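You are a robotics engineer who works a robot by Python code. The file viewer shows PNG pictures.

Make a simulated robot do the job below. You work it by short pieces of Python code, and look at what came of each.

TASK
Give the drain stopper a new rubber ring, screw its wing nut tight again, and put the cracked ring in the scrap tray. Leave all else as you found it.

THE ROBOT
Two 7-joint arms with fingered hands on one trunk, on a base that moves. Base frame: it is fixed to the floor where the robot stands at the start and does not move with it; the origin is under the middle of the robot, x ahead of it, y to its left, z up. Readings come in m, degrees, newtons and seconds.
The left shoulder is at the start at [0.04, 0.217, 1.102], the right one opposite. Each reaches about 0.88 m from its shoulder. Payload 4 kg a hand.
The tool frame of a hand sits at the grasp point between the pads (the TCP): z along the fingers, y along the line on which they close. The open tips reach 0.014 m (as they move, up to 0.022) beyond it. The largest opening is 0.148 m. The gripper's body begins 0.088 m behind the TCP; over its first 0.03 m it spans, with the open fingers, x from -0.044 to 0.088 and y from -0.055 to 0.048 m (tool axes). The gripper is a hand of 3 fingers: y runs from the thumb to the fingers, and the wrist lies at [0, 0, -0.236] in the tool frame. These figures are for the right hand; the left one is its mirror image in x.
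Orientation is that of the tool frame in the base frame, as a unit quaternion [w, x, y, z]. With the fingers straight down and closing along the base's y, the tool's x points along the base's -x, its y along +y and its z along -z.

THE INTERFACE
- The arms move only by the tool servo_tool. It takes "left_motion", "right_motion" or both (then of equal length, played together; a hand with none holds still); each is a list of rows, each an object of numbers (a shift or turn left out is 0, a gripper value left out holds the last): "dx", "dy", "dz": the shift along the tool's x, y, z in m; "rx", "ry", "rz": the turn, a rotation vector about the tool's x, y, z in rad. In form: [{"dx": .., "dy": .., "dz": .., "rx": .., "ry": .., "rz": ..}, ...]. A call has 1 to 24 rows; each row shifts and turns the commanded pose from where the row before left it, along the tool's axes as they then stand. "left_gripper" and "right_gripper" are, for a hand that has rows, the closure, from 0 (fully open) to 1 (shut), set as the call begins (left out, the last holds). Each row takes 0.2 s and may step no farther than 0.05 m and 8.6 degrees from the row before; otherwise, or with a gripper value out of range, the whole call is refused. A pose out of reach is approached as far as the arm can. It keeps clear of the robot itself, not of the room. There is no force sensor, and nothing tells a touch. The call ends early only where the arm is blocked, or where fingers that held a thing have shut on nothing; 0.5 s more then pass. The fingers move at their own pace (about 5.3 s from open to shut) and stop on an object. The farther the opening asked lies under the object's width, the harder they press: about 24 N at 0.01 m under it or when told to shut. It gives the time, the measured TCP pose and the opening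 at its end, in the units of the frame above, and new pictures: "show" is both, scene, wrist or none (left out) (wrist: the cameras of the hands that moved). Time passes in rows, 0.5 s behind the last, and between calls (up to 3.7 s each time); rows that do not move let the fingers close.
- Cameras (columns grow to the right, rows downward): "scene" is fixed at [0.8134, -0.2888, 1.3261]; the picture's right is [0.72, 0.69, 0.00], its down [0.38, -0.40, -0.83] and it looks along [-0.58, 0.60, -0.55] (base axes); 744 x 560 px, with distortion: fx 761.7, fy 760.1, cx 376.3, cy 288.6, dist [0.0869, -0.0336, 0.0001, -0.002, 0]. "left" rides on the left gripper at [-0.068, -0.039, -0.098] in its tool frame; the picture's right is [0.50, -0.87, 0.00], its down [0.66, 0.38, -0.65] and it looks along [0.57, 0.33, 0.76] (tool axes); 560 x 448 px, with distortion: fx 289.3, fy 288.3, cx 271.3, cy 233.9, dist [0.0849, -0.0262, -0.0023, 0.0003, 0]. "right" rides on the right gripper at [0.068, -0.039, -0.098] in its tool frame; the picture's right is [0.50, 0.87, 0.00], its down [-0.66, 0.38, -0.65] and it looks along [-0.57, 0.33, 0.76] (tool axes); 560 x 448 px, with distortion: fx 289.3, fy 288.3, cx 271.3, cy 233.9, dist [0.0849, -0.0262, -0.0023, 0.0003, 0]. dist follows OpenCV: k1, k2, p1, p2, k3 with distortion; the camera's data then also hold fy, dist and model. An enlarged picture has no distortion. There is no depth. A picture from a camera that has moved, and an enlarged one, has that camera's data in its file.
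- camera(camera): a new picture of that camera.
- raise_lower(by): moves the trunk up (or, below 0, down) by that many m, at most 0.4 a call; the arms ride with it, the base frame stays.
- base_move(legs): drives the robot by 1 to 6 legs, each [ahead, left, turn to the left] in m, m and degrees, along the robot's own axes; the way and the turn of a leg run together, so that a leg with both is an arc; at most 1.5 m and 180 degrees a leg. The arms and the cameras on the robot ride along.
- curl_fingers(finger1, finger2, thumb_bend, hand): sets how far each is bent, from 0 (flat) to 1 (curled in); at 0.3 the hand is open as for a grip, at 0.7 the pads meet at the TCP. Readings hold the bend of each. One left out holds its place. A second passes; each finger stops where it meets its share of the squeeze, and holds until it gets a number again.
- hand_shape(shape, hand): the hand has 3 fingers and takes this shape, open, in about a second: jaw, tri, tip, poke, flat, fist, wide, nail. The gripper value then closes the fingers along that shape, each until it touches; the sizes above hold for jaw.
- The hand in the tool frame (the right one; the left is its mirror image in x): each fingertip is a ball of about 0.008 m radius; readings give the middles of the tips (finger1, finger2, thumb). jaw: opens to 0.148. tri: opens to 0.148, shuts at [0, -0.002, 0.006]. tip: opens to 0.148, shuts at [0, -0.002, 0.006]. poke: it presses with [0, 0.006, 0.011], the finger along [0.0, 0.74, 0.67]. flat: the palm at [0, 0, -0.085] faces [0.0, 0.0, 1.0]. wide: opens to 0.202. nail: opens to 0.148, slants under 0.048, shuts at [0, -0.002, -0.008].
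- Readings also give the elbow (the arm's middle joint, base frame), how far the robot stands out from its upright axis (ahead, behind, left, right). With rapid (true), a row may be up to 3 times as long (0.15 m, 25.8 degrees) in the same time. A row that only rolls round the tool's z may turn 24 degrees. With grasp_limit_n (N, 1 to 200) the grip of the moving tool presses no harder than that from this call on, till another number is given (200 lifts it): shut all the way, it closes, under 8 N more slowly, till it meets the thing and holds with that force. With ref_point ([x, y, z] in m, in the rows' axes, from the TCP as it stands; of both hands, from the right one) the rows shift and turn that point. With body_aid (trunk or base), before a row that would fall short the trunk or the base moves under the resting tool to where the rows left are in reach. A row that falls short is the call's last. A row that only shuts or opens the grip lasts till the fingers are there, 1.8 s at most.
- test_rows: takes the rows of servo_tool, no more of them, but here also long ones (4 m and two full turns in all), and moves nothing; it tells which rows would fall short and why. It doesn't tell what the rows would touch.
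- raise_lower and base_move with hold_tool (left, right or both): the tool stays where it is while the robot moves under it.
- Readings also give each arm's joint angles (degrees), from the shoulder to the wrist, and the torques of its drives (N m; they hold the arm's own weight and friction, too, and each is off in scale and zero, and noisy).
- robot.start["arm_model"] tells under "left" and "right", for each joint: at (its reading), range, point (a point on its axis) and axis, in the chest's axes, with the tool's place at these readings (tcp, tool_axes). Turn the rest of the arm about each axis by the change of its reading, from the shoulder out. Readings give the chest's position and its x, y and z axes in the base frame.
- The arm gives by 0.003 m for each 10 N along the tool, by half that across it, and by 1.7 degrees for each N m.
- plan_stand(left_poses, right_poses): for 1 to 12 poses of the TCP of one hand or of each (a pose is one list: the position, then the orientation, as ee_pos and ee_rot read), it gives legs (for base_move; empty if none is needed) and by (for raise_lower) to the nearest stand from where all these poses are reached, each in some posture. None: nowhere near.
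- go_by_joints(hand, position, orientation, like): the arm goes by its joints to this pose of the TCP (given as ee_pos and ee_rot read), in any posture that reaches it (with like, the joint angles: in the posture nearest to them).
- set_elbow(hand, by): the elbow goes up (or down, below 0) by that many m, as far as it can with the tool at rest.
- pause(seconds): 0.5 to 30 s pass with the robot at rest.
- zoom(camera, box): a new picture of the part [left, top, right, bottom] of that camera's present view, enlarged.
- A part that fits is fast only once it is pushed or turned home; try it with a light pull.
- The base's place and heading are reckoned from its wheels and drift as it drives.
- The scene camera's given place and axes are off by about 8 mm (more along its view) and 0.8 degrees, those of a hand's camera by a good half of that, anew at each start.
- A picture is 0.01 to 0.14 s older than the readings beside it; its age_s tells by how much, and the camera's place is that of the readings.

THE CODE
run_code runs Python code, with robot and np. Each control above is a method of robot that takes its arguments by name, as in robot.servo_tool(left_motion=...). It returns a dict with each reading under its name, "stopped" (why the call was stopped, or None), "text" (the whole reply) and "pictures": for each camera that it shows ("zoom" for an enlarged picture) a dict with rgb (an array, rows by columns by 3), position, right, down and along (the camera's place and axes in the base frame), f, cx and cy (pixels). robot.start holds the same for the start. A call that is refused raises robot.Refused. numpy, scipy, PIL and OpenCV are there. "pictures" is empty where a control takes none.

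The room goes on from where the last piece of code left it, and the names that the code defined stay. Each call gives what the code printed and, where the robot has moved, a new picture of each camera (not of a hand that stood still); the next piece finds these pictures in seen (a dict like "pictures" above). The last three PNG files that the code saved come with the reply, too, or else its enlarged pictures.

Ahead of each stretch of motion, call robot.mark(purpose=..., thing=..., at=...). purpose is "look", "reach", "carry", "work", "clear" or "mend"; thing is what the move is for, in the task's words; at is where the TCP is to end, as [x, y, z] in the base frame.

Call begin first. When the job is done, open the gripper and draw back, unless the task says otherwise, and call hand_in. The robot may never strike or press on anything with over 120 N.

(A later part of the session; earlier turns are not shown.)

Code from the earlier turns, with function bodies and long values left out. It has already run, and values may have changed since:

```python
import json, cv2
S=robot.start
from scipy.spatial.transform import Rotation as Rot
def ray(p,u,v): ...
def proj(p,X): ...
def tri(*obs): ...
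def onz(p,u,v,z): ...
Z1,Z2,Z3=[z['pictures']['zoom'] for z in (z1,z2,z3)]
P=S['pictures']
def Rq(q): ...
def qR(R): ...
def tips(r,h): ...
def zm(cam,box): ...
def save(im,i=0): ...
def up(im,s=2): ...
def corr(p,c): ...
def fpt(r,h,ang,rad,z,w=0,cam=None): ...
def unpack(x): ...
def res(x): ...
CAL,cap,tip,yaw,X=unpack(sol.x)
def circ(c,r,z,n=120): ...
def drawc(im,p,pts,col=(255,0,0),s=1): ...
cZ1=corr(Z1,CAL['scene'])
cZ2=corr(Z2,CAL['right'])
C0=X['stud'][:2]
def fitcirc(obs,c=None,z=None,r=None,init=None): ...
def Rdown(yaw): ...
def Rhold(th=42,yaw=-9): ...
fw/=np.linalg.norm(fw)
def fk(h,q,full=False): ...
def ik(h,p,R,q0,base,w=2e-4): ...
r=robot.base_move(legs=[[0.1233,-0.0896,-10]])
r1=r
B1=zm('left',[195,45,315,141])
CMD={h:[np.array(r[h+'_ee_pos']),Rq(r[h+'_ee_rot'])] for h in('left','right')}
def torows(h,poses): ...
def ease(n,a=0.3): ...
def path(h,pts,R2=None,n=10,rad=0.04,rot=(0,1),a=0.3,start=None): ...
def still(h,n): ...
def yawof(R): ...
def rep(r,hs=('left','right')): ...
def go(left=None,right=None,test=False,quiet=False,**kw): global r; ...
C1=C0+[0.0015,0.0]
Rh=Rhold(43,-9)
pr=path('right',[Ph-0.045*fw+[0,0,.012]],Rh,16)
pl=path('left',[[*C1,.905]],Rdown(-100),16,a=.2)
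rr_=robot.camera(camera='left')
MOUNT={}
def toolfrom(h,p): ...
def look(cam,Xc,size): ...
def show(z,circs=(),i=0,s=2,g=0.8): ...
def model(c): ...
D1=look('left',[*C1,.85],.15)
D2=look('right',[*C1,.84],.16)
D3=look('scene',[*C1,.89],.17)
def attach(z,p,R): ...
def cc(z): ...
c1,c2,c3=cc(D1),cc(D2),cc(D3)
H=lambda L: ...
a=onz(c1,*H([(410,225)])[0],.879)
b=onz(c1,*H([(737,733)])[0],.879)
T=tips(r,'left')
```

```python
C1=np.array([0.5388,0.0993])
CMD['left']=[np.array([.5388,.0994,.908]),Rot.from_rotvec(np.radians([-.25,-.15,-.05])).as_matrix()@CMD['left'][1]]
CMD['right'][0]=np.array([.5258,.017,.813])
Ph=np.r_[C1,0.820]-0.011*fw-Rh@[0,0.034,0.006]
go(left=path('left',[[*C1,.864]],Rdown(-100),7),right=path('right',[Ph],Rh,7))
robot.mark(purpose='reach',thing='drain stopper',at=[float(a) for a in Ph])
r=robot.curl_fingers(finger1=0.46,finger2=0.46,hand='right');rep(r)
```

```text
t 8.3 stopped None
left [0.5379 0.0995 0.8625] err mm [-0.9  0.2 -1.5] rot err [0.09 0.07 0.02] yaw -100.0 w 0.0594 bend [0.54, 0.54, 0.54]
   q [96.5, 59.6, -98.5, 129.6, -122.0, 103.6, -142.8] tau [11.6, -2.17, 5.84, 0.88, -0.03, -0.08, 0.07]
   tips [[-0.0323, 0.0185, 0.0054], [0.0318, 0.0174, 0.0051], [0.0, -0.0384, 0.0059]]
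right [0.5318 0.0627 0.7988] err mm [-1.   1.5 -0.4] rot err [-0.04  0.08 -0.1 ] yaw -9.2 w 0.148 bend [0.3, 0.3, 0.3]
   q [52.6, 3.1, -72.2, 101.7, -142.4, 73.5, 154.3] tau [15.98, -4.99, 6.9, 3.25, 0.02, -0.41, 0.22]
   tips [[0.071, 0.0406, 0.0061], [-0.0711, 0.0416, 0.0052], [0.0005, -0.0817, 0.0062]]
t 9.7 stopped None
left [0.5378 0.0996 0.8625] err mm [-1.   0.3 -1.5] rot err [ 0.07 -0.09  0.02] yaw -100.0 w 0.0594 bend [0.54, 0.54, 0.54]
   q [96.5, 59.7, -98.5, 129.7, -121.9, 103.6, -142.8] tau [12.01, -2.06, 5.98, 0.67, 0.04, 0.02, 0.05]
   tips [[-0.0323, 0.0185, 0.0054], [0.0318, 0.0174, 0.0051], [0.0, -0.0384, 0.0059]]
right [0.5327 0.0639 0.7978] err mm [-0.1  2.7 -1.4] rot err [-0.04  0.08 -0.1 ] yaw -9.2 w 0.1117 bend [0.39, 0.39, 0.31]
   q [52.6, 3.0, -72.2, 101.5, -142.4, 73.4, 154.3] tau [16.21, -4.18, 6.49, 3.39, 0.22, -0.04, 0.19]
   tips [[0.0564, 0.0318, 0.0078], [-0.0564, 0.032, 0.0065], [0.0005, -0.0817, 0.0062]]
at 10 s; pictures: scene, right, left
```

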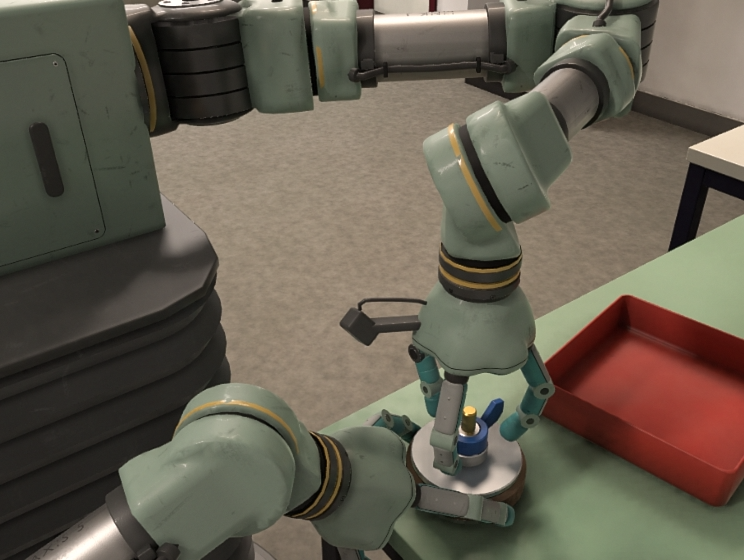

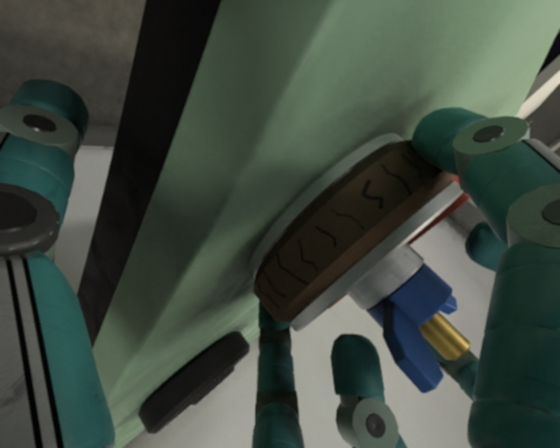

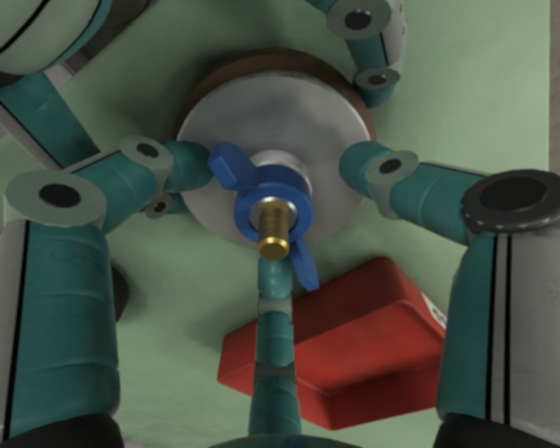

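```python
D1=look('left',[*C1,.86],.10);D2=look('right',[*C1,.84],.15);D3=look('scene',[*C1,.86],.19)
show(D1,model(C1)[:3],0);show(D2,model(C1),1);show(D3,model(C1)[:3],2)
print(tips(r,'left'),tips(r,'right'))
```

```text
[[0.5504 0.0646 0.8571]
 [0.5605 0.1279 0.8575]
 [0.5    0.1063 0.8566]] [[0.4814 0.0999 0.8158]
 [0.5926 0.0812 0.8167]
 [0.524  0.0134 0.7339]]
at 10 s; pictures: z0.png, z1.png, z2.png
```

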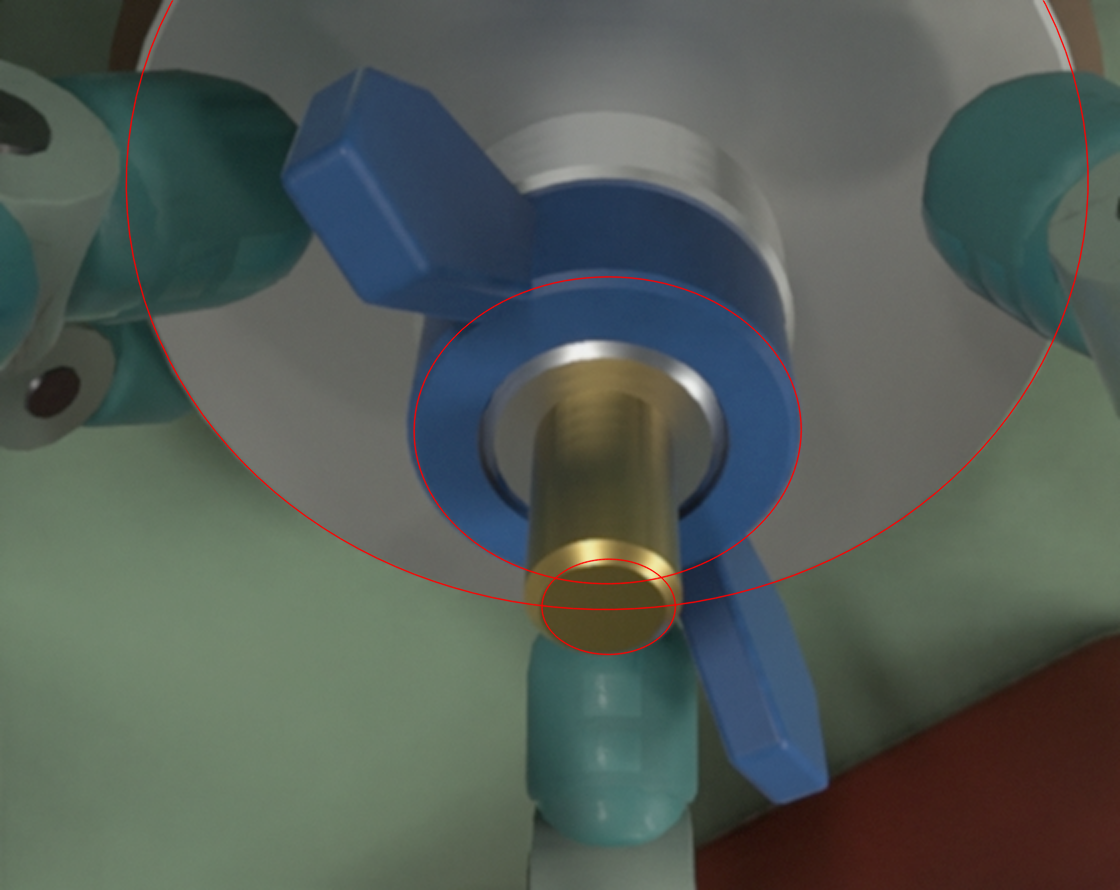

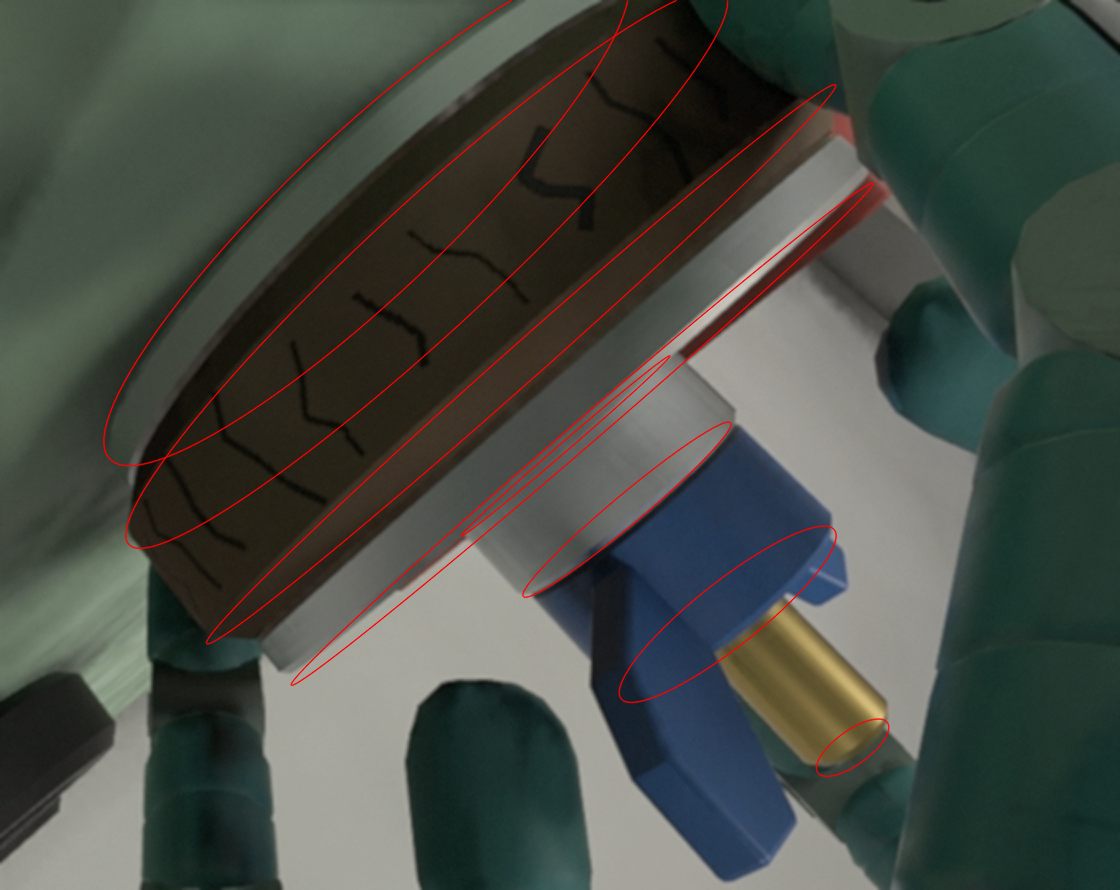

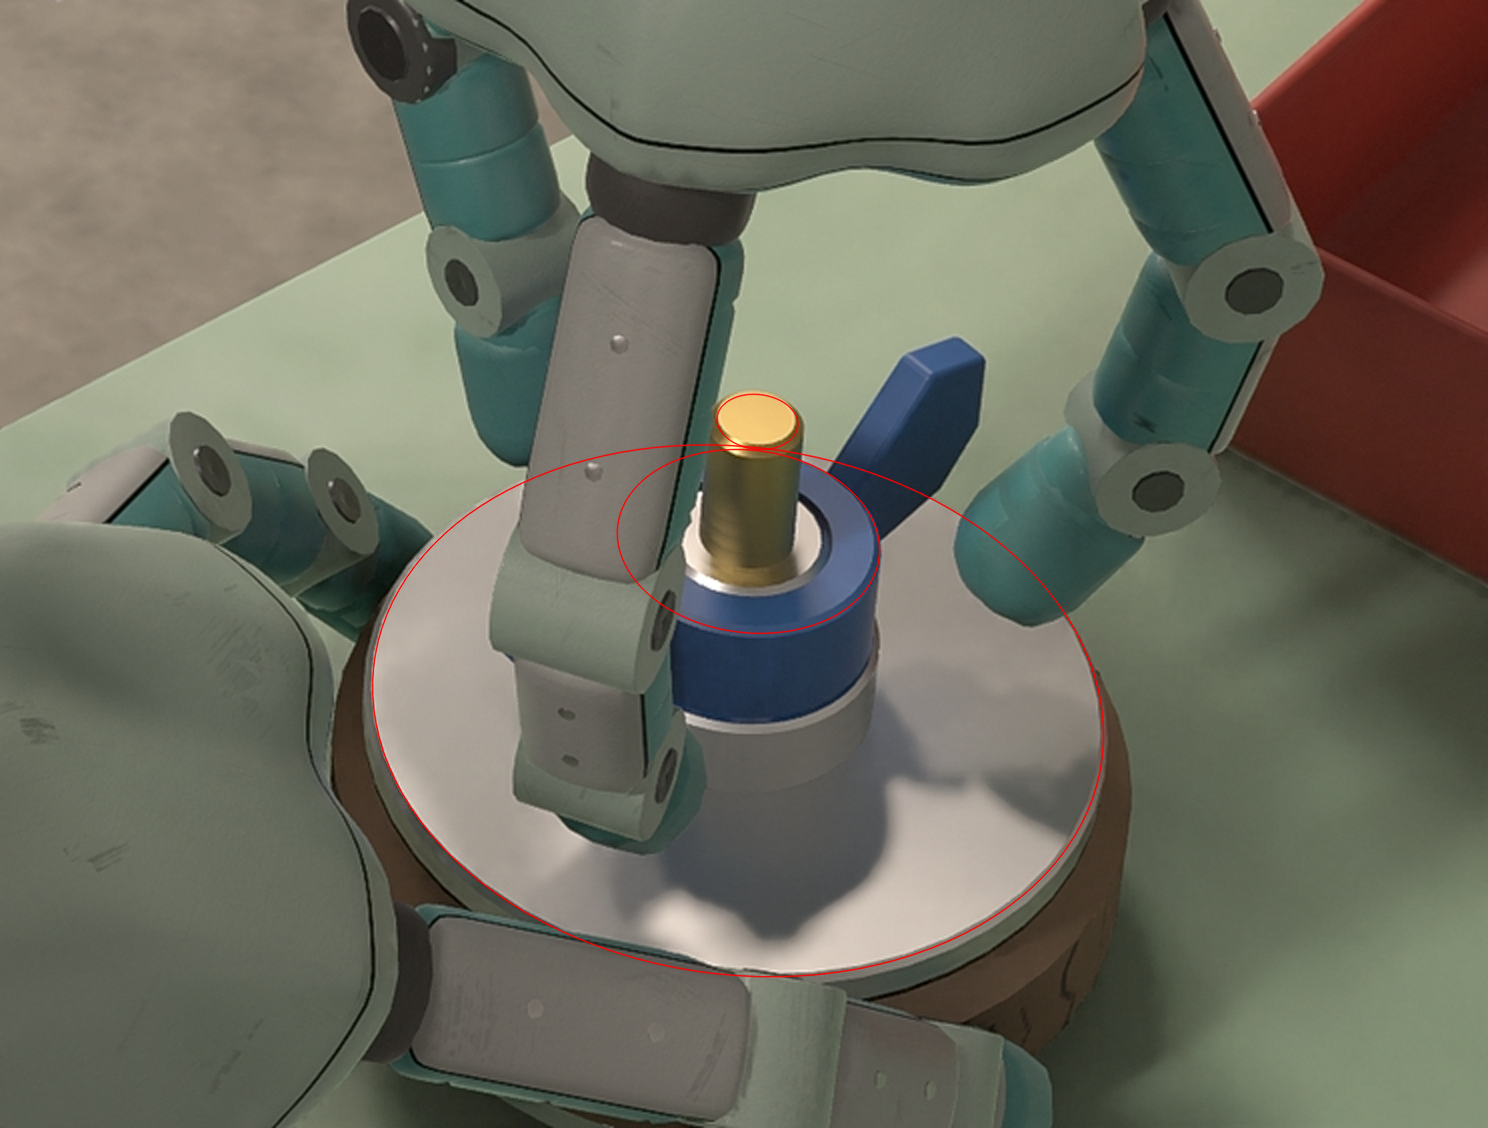

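```python
def onplane(p,u,v,X0,n):
    o,d=ray(p,u,v);return o+d*((X0-o)@n)/(d@n)
n_=np.array([np.sin(np.radians(50)),-np.cos(np.radians(50)),0])
for uv in H([(1255,291),(1158,490)]):
    W=onplane(cc(D3),*uv,np.r_[C1,0]+.0087*n_,n_);print('joint r,z',np.linalg.norm((W-.0087*n_)[:2]-C1),W[2])
def turn(h,deg,n,dz=0,a=0.25):
    p,R=CMD[h];return [(p+[0,0,dz*s],Rot.from_euler('z',deg*s,degrees=True).as_matrix()@R) for s in ease(n,a)]
robot.mark(purpose='reach',thing='wing nut',at=[float(C1[0]),float(C1[1]),0.864])
go(left=still('left',7),right=path('right',[Ph-[0,0,.002]],None,7),left_gripper=0.88)
E0=look('right',[*C1,.858],.07);E0['tool']=(np.array(r['right_ee_pos']),Rq(r['right_ee_rot']))
show(E0,[],0)
```

```text
joint r,z 0.05816339491261167 0.9082525389398992
joint r,z 0.04947070182769384 0.8764342825472882
t 11.9 stopped None
left [0.5367 0.0984 0.862 ] err mm [-2.1 -0.9 -2. ] rot err [ 0.07 -0.09  0.02] yaw -100.0 w 0.0328 bend [0.63, 0.62, 0.61]
   q [96.4, 59.6, -98.5, 129.7, -122.1, 103.5, -142.7] tau [12.6, -1.84, 6.48, 0.63, 0.15, 0.16, 0.01]
   tips [[-0.0194, 0.0103, 0.0047], [0.0201, 0.011, 0.0053], [-0.0003, -0.0208, 0.0036]]
right [0.5307 0.0624 0.7984] err mm [-2.1  1.2  1.2] rot err [-0.04  0.08 -0.1 ] yaw -9.2 w 0.112 bend [0.39, 0.39, 0.31]
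   q [52.4, 3.3, -72.2, 101.7, -142.4, 73.3, 154.2] tau [16.25, -3.05, 6.7, 2.77, 0.1, -0.17, 0.16]
   tips [[0.0556, 0.0313, 0.0067], [-0.0553, 0.0322, 0.007], [0.0005, -0.0817, 0.0062]]
at 12 s; pictures: scene, left, z0.png
```

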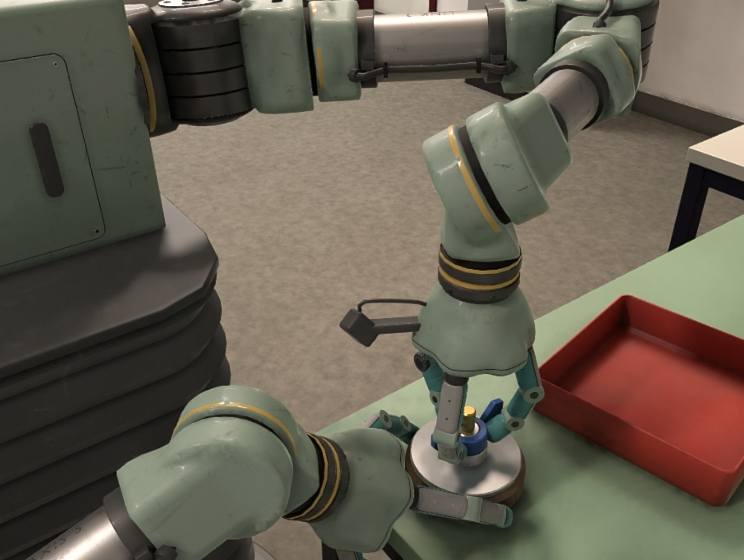

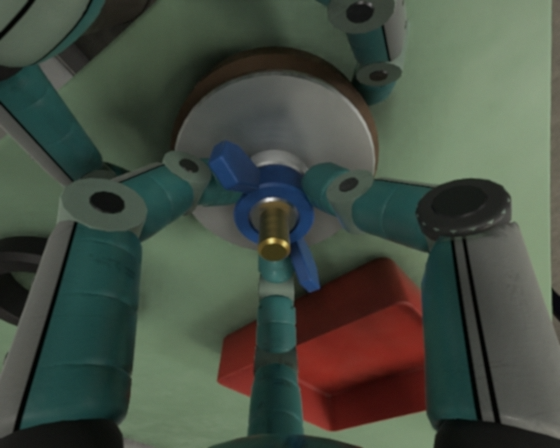

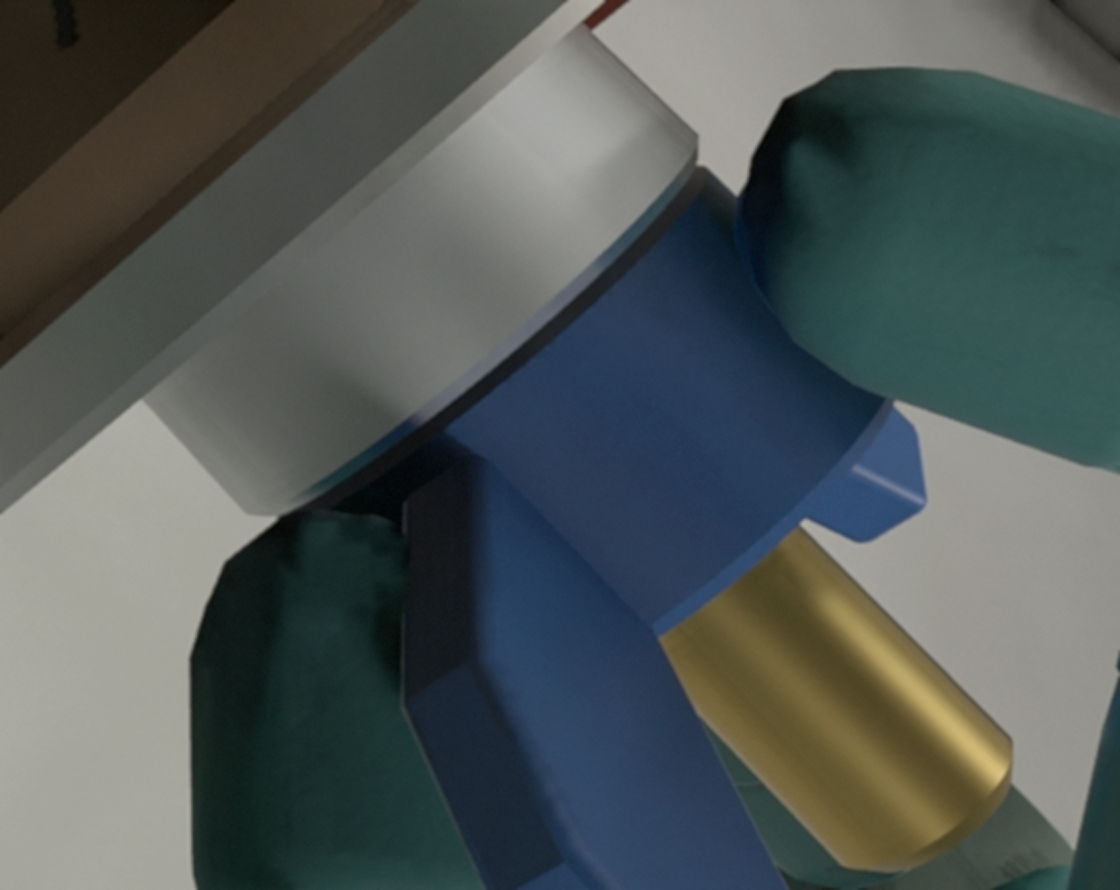

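```python
F0=look('left',[*C1,.865],.06);cc(F0)
robot.mark(purpose='work',thing='wing nut',at=[float(C1[0]),float(C1[1]),0.866])
go(left=turn('left',120,11,dz=.001))
rep(r,['right'])
E1=look('right',[*C1,.845],.12);show(E1,[],0)
F1=look('left',[*C1,.865],.06);save(np.hstack([show(F0,i=None,s=1),show(F1,i=None,s=1)]),1)
```

```text
t 14.6 stopped None
left [0.5388 0.1001 0.8644] err mm [ 0.   0.8 -0.6] rot err [ 0.13 -0.09 -0.08] yaw 19.9 w 0.0335 bend [0.64, 0.63, 0.61]
   q [82.9, 59.6, -81.0, 129.6, -130.1, 116.2, -29.1] tau [13.59, -0.29, 7.92, 1.18, 0.22, 0.02, 0.18]
   tips [[-0.0178, 0.011, 0.0043], [0.0193, 0.0111, 0.0042], [-0.0003, -0.0208, 0.0036]]
t 14.6 stopped None
right [0.5333 0.0591 0.797 ] err mm [ 0.5 -2.1 -0.2] rot err [ 0.06 -0.06  0.22] yaw -8.7 w 0.1101 bend [0.4, 0.4, 0.31]
   q [52.4, 3.4, -72.1, 101.6, -142.0, 73.2, 153.7] tau [16.27, -5.34, 7.15, 3.2, -0.13, -0.54, 0.35]
   tips [[0.0556, 0.03, 0.0077], [-0.0538, 0.0313, 0.0078], [0.0005, -0.0817, 0.0062]]
at 15 s; pictures: scene, left, z0.png, z1.png
```

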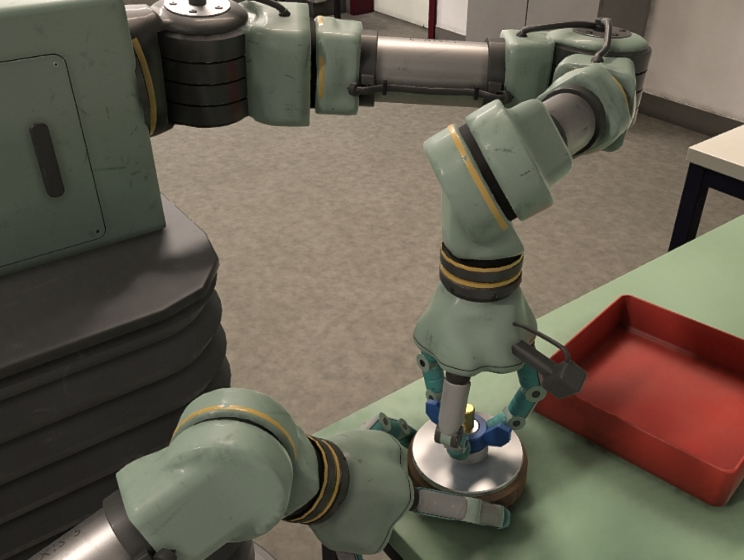

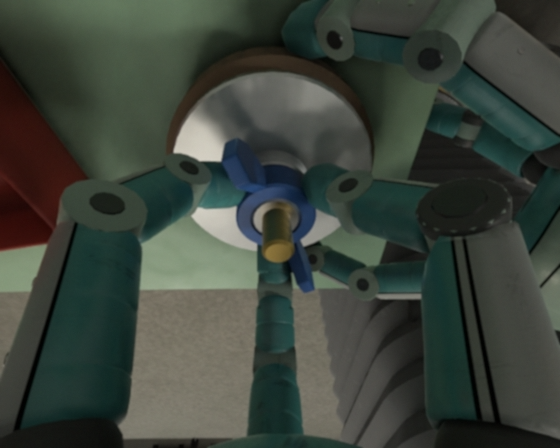

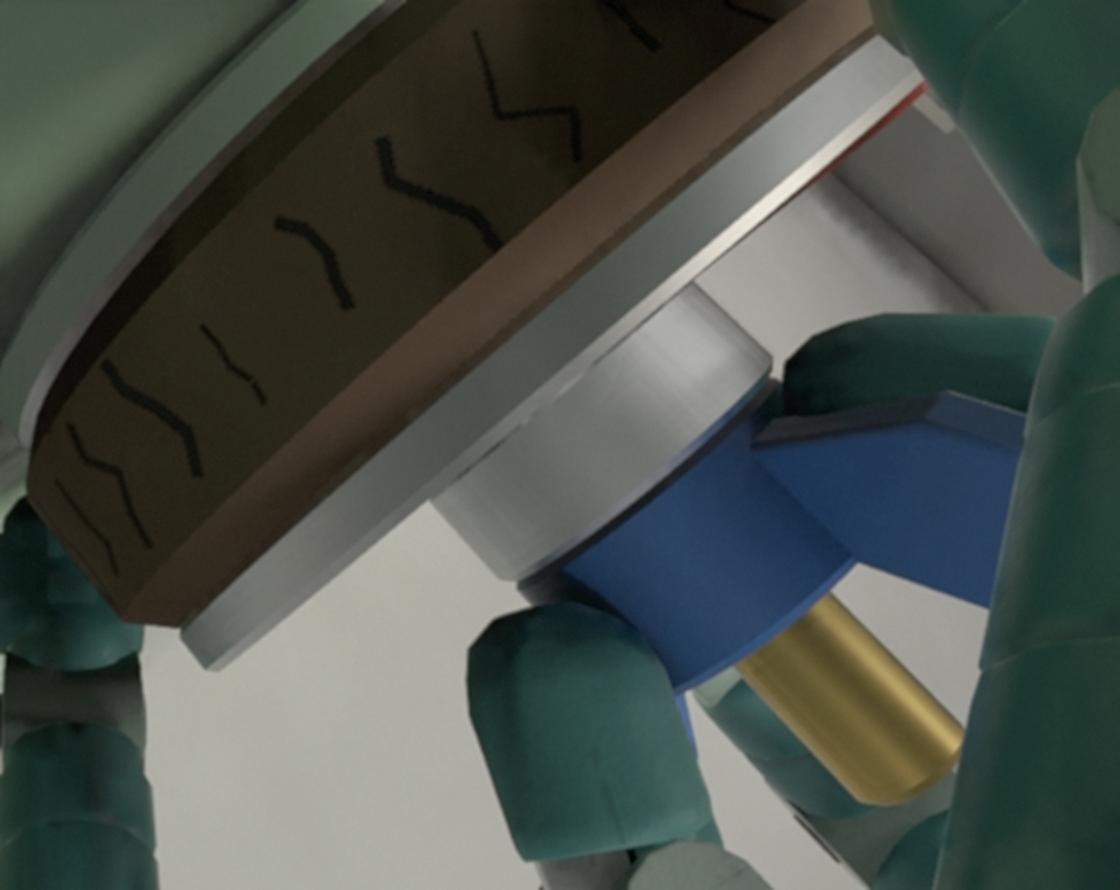

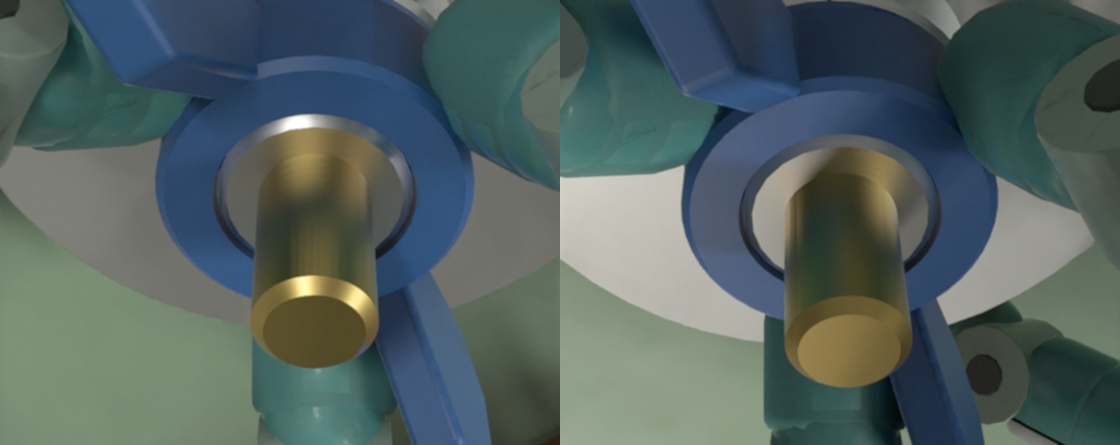

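```python
def unwrap(c,img,C,rad=.052,z0=.808,z1=.83,a0=-200,a1=-20,k=6):
    A,Zz=np.meshgrid(np.radians(np.arange(a0,a1,1/k)),np.linspace(z1,z0,140))
    uv=proj(c,np.c_[C[0]+rad*np.cos(A.ravel()),C[1]+rad*np.sin(A.ravel()),Zz.ravel()]).astype(np.float32)
    o=cv2.remap(img,uv[:,0].reshape(A.shape),uv[:,1].reshape(A.shape),cv2.INTER_LINEAR)
    return (255*(o/255.)**.5).astype(np.uint8)
G2=look('right',[*C1,.83],.17);G3=look('scene',[*C1,.84],.2);G1=look('left',[*C1,.83],.2)
Cn=onz(cc(F1),849-560,351,.8845)[:2];print(Cn,tips(r,'right'))
for T in tips(r,'right')[:2]: print(np.linalg.norm(T[:2]-Cn),np.degrees(np.arctan2(*(T[:2]-Cn)[::-1])))
save(np.vstack([unwrap(cZ2,Z2['rgb'],C0,a0=-260),unwrap(cc(D2),D2['rgb'],C1,a0=-260),unwrap(cZ1,Z1['rgb'],C0,a0=-260),unwrap(cc(G2),G2['rgb'],Cn,a0=-260)]),0)
show(G3,model(C1)[:3],1);show(G1,model(Cn)[:3],2)
```

```text
[0.5348 0.1001] [[0.4823 0.0934 0.8137]
 [0.5906 0.0776 0.8147]
 [0.5251 0.0087 0.733 ]]
0.05290754385256946 -172.73306594710073
0.06012800034704705 -21.922401129817743
at 15 s; pictures: z0.png, z1.png, z2.png
```

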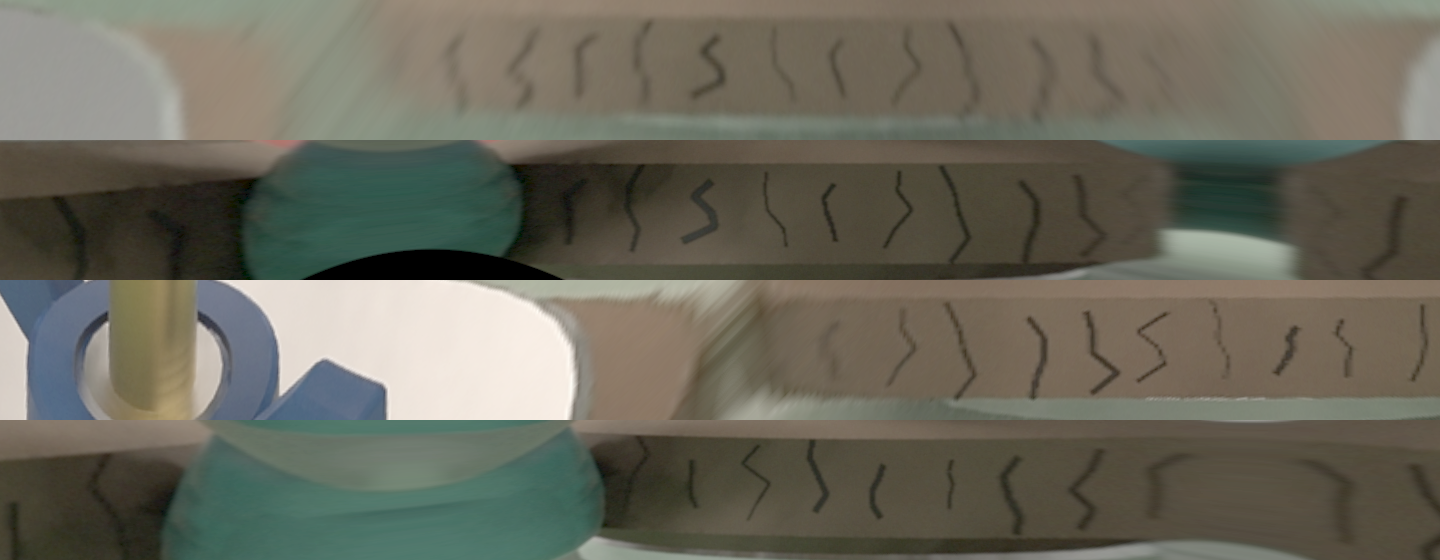

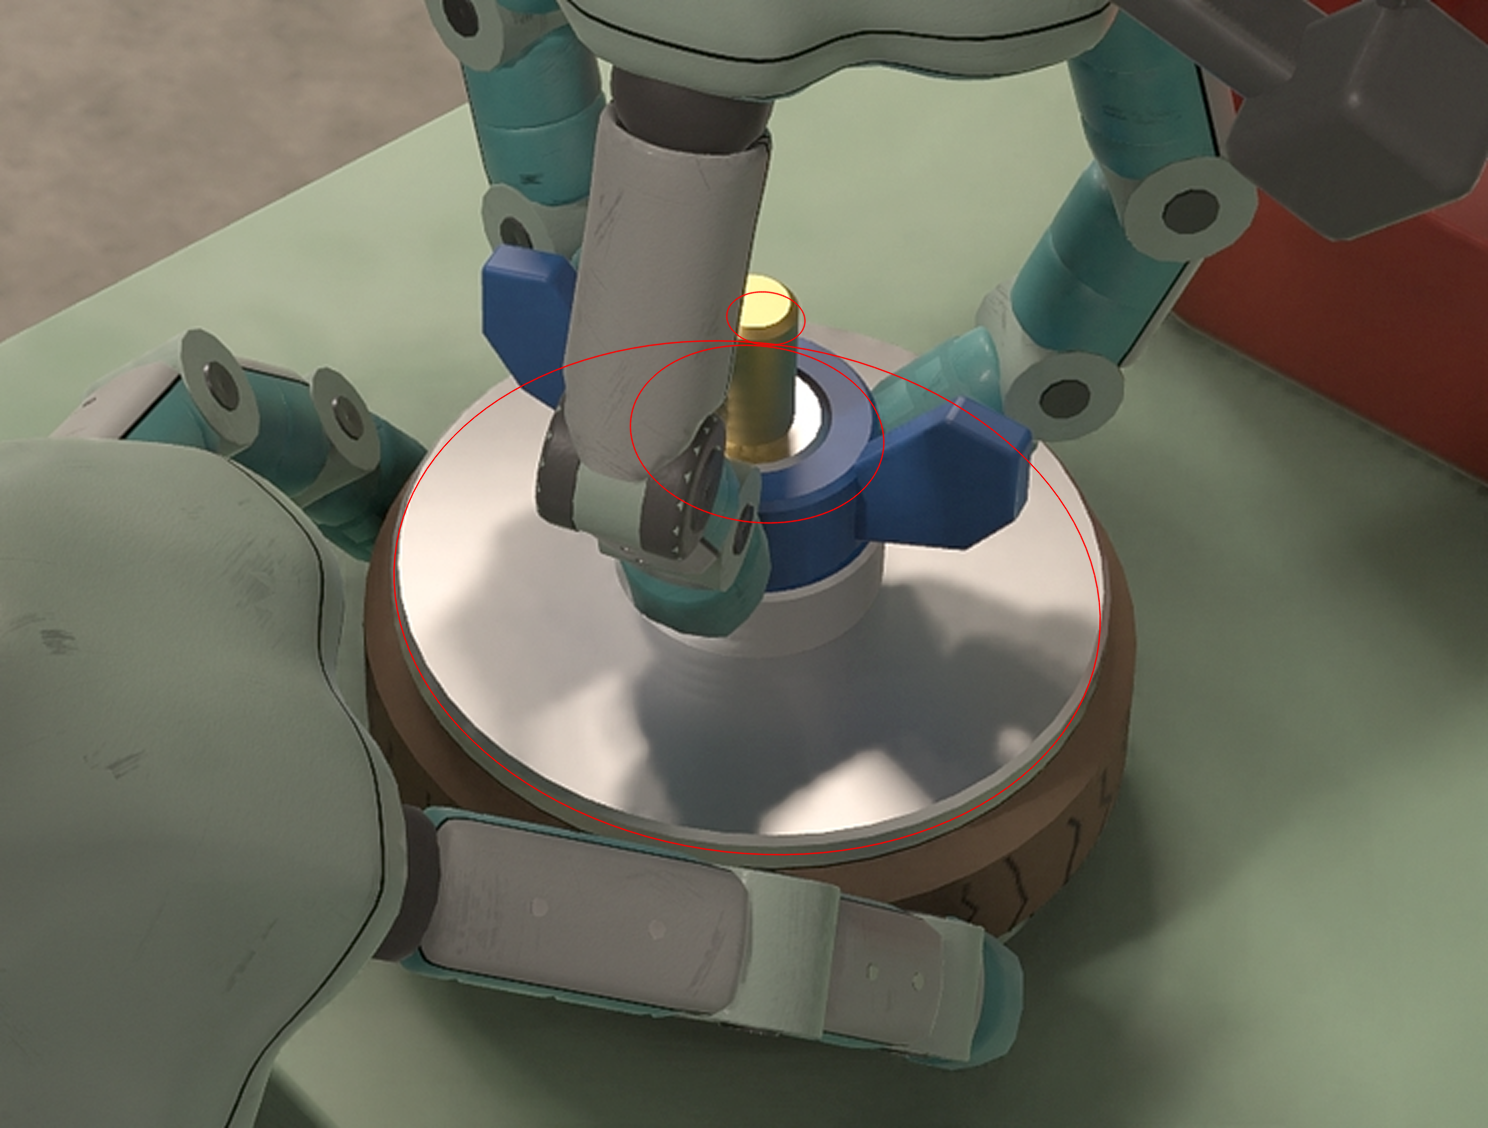

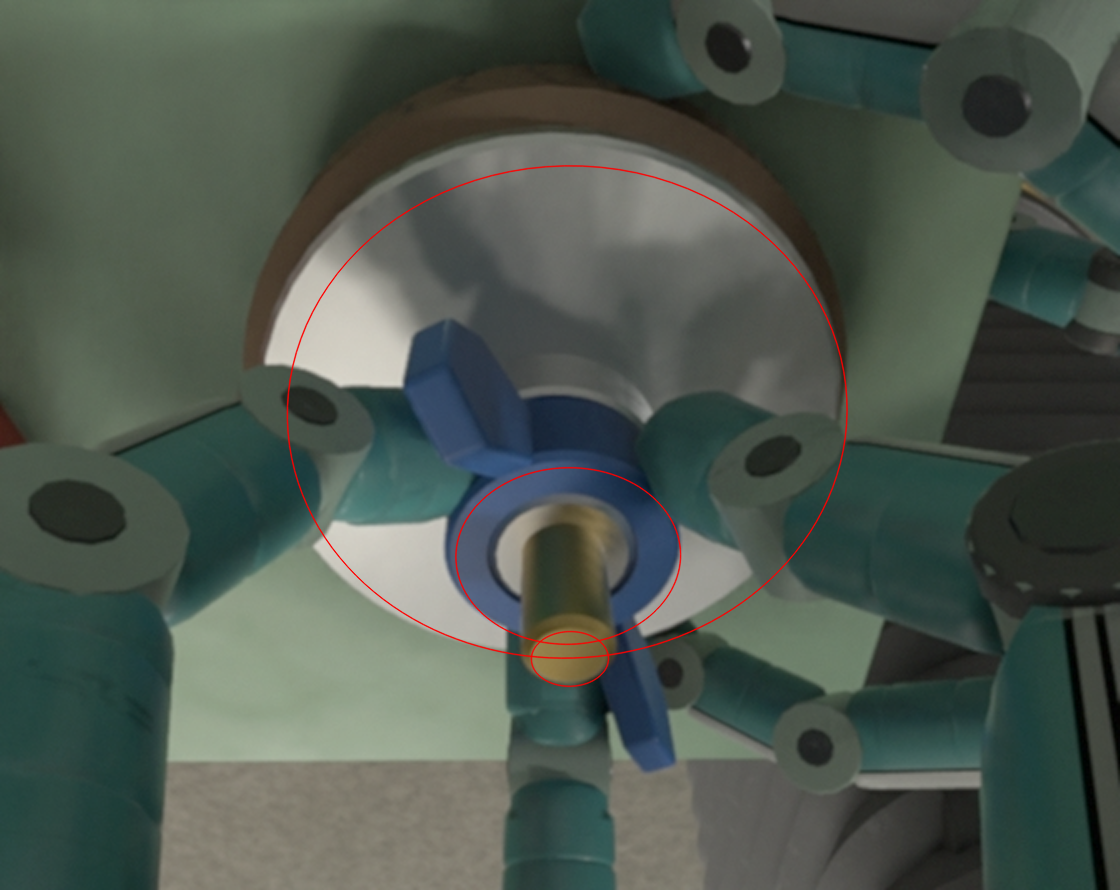

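```python
robot.mark(purpose='mend',thing='drain stopper',at=[float(C1[0]),float(C1[1]),0.858])
go(left=path('left',[[*C1,.857]],None,4))
r=robot.curl_fingers(finger1=0.7,finger2=0.7,hand='right');rep(r)
G2=look('right',[*C1,.83],.17);G1=look('left',[*C1,.83],.2)
show(G2,model(C1),0);show(G1,model(C1)[:3],1);print(tips(r,'left'),tips(r,'right'))
```

```text
t 15.7 stopped None
left [0.5399 0.0998 0.8607] err mm [1.1 0.5 3.7] rot err [-0.09 -0.13 -0.08] yaw 19.9 w 0.0338 bend [0.64, 0.63, 0.61]
   q [82.4, 59.6, -81.0, 129.4, -130.3, 115.6, -29.1] tau [9.29, -1.54, 4.81, 1.67, 0.37, -0.47, 0.18]
   tips [[-0.0178, 0.011, 0.0043], [0.02, 0.0111, 0.0048], [-0.0003, -0.0204, 0.0044]]
t 16.5 stopped None
left [0.5384 0.0976 0.8612] err mm [-0.4 -1.7  4.2] rot err [-0.07 -0.25 -0.08] yaw 19.9 w 0.0339 bend [0.64, 0.63, 0.61]
   q [82.3, 59.6, -81.0, 129.4, -130.3, 115.5, -29.0] tau [9.01, 0.11, 4.39, 1.3, 0.31, -0.23, 0.1]
   tips [[-0.0178, 0.011, 0.0043], [0.02, 0.0111, 0.0048], [-0.0003, -0.0204, 0.0044]]
right [0.5314 0.0607 0.7976] err mm [-1.4 -0.5  0.4] rot err [ 0.05 -0.17  0.17] yaw -8.7 w 0.1073 bend [0.41, 0.42, 0.32]
   q [52.4, 3.4, -72.1, 101.5, -142.1, 73.2, 153.9] tau [15.29, -3.16, 6.28, 2.59, -0.13, -0.12, 0.21]
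   tips [[0.0552, 0.0271, 0.0076], [-0.0542, 0.0277, 0.008], [0.0005, -0.0817, 0.0062]]
[[0.5514 0.114  0.8569]
 [0.5158 0.1012 0.8563]
 [0.5457 0.0785 0.8569]] [[0.4805 0.0929 0.8121]
 [0.5887 0.0768 0.8126]
 [0.5232 0.0103 0.7336]]
at 17 s; pictures: scene, z0.png, z1.png
```

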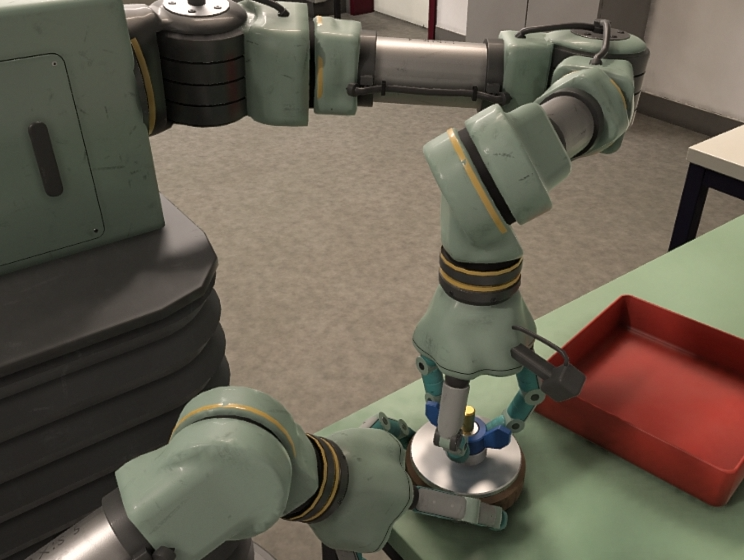

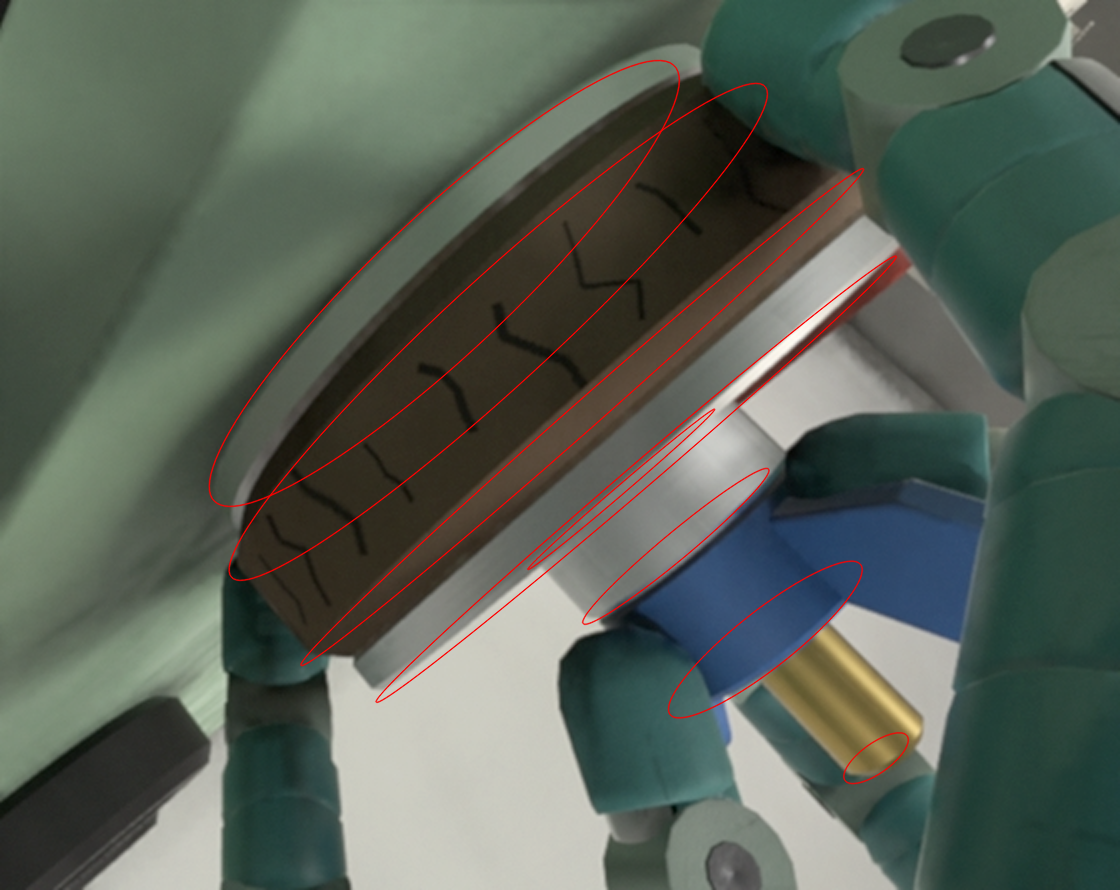

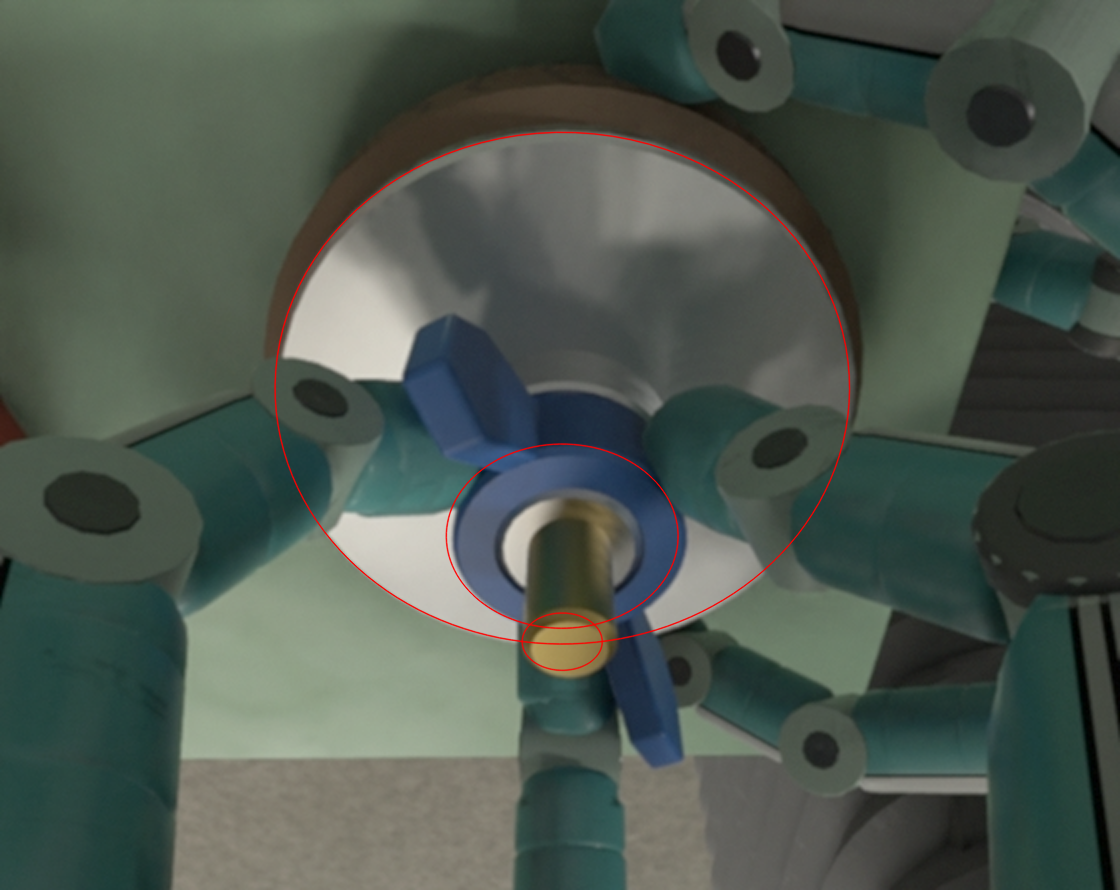

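```python
U0=unwrap(cc(G2),G2['rgb'],C1,a0=-180,a1=-60)
robot.mark(purpose='work',thing='wing nut',at=[float(C1[0]),float(C1[1]),0.860])
go(left=turn('left',30,5,dz=-.001));rep(r,['right'])
G2=look('right',[*C1,.83],.17);U1=unwrap(cc(G2),G2['rgb'],C1,a0=-180,a1=-60)
save(np.vstack([U0,U1]),0);show(G2,[],1)
```

```text
t 18.2 stopped None
left [0.5396 0.0998 0.8605] err mm [0.8 0.5 4.5] rot err [-0.06 -0.41  0.16] yaw 50.2 w 0.0348 bend [0.65, 0.62, 0.61]
   q [78.4, 59.6, -76.1, 129.3, -133.0, 118.9, -1.3] tau [8.89, -0.41, 4.49, 2.17, 0.79, -0.25, 0.11]
   tips [[-0.014, 0.013, 0.0027], [0.0242, 0.0082, 0.0042], [0.0003, -0.0213, 0.0047]]
t 18.2 stopped None
right [0.5321 0.0592 0.7979] err mm [-0.7 -2.   0.7] rot err [ 0.06 -0.06  0.22] yaw -8.7 w 0.1072 bend [0.41, 0.41, 0.32]
   q [52.4, 3.5, -72.0, 101.5, -141.8, 73.2, 153.6] tau [15.34, -3.99, 6.13, 3.08, -0.14, -0.28, 0.29]
   tips [[0.0552, 0.0271, 0.0076], [-0.0541, 0.0279, 0.008], [0.0005, -0.0817, 0.0062]]
at 18 s; pictures: scene, left, z0.png, z1.png
```

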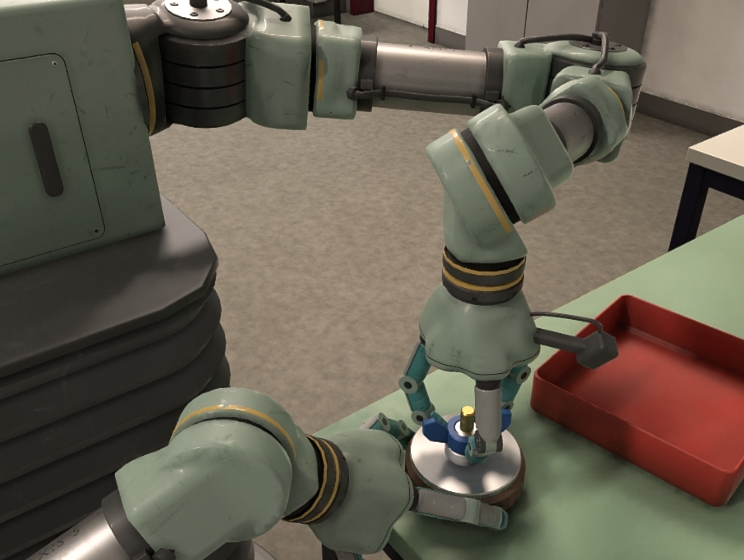

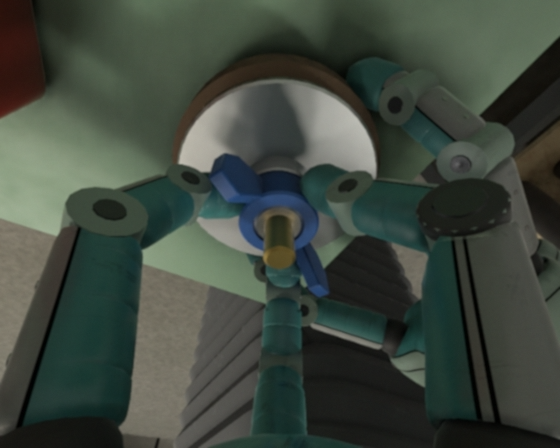

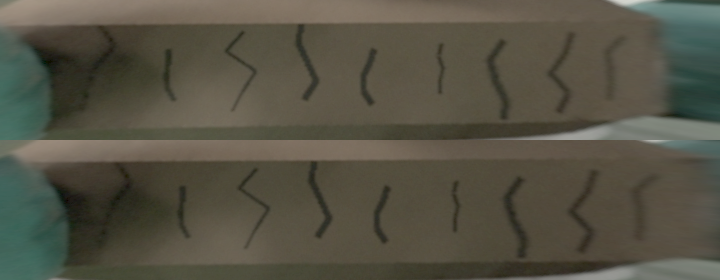

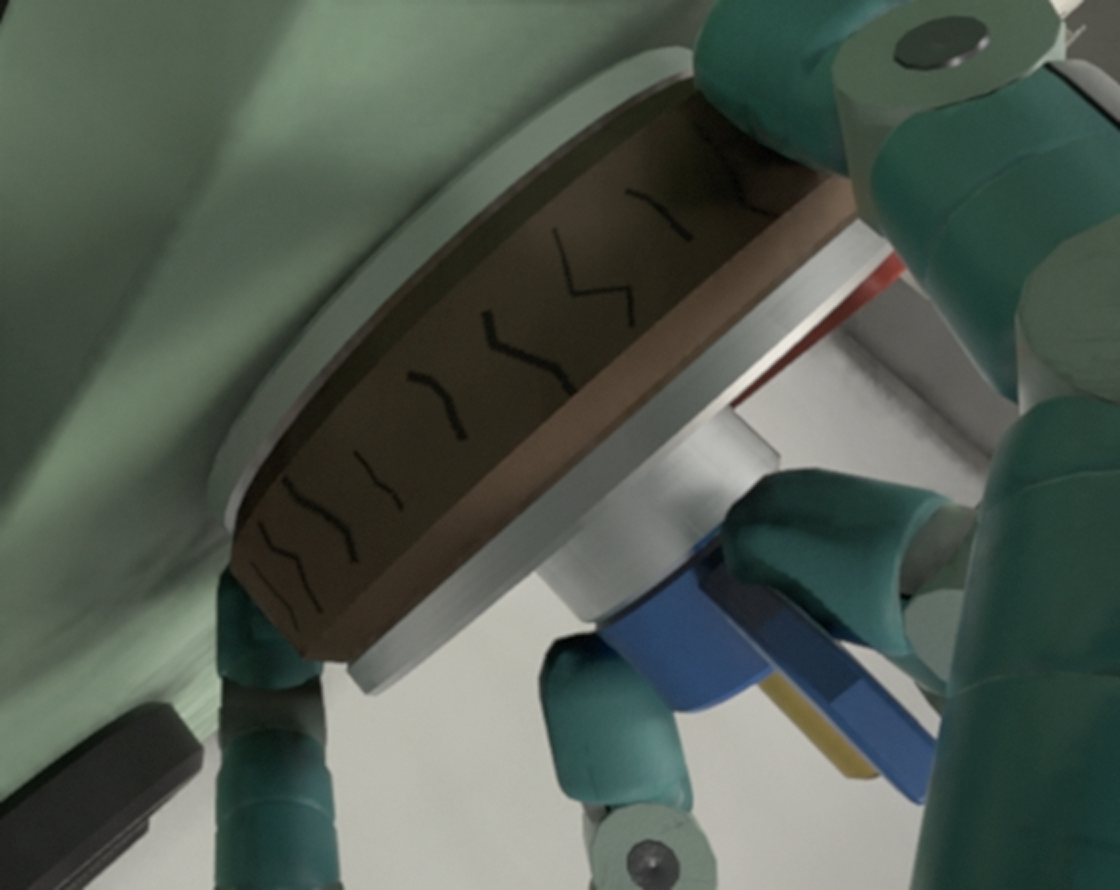

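```python
F2=look('left',[*C1,.865],.06);cc(F2);save(np.hstack([show(F1,i=None,s=1.5),show(F2,i=None,s=1.5)]),0)
G3=look('scene',[*C1,.86],.10);show(G3,[],1)
E2=look('right',[*C1,.852],.06);show(E2,[],2)
```

```text
at 18 s; pictures: z0.png, z1.png, z2.png
```

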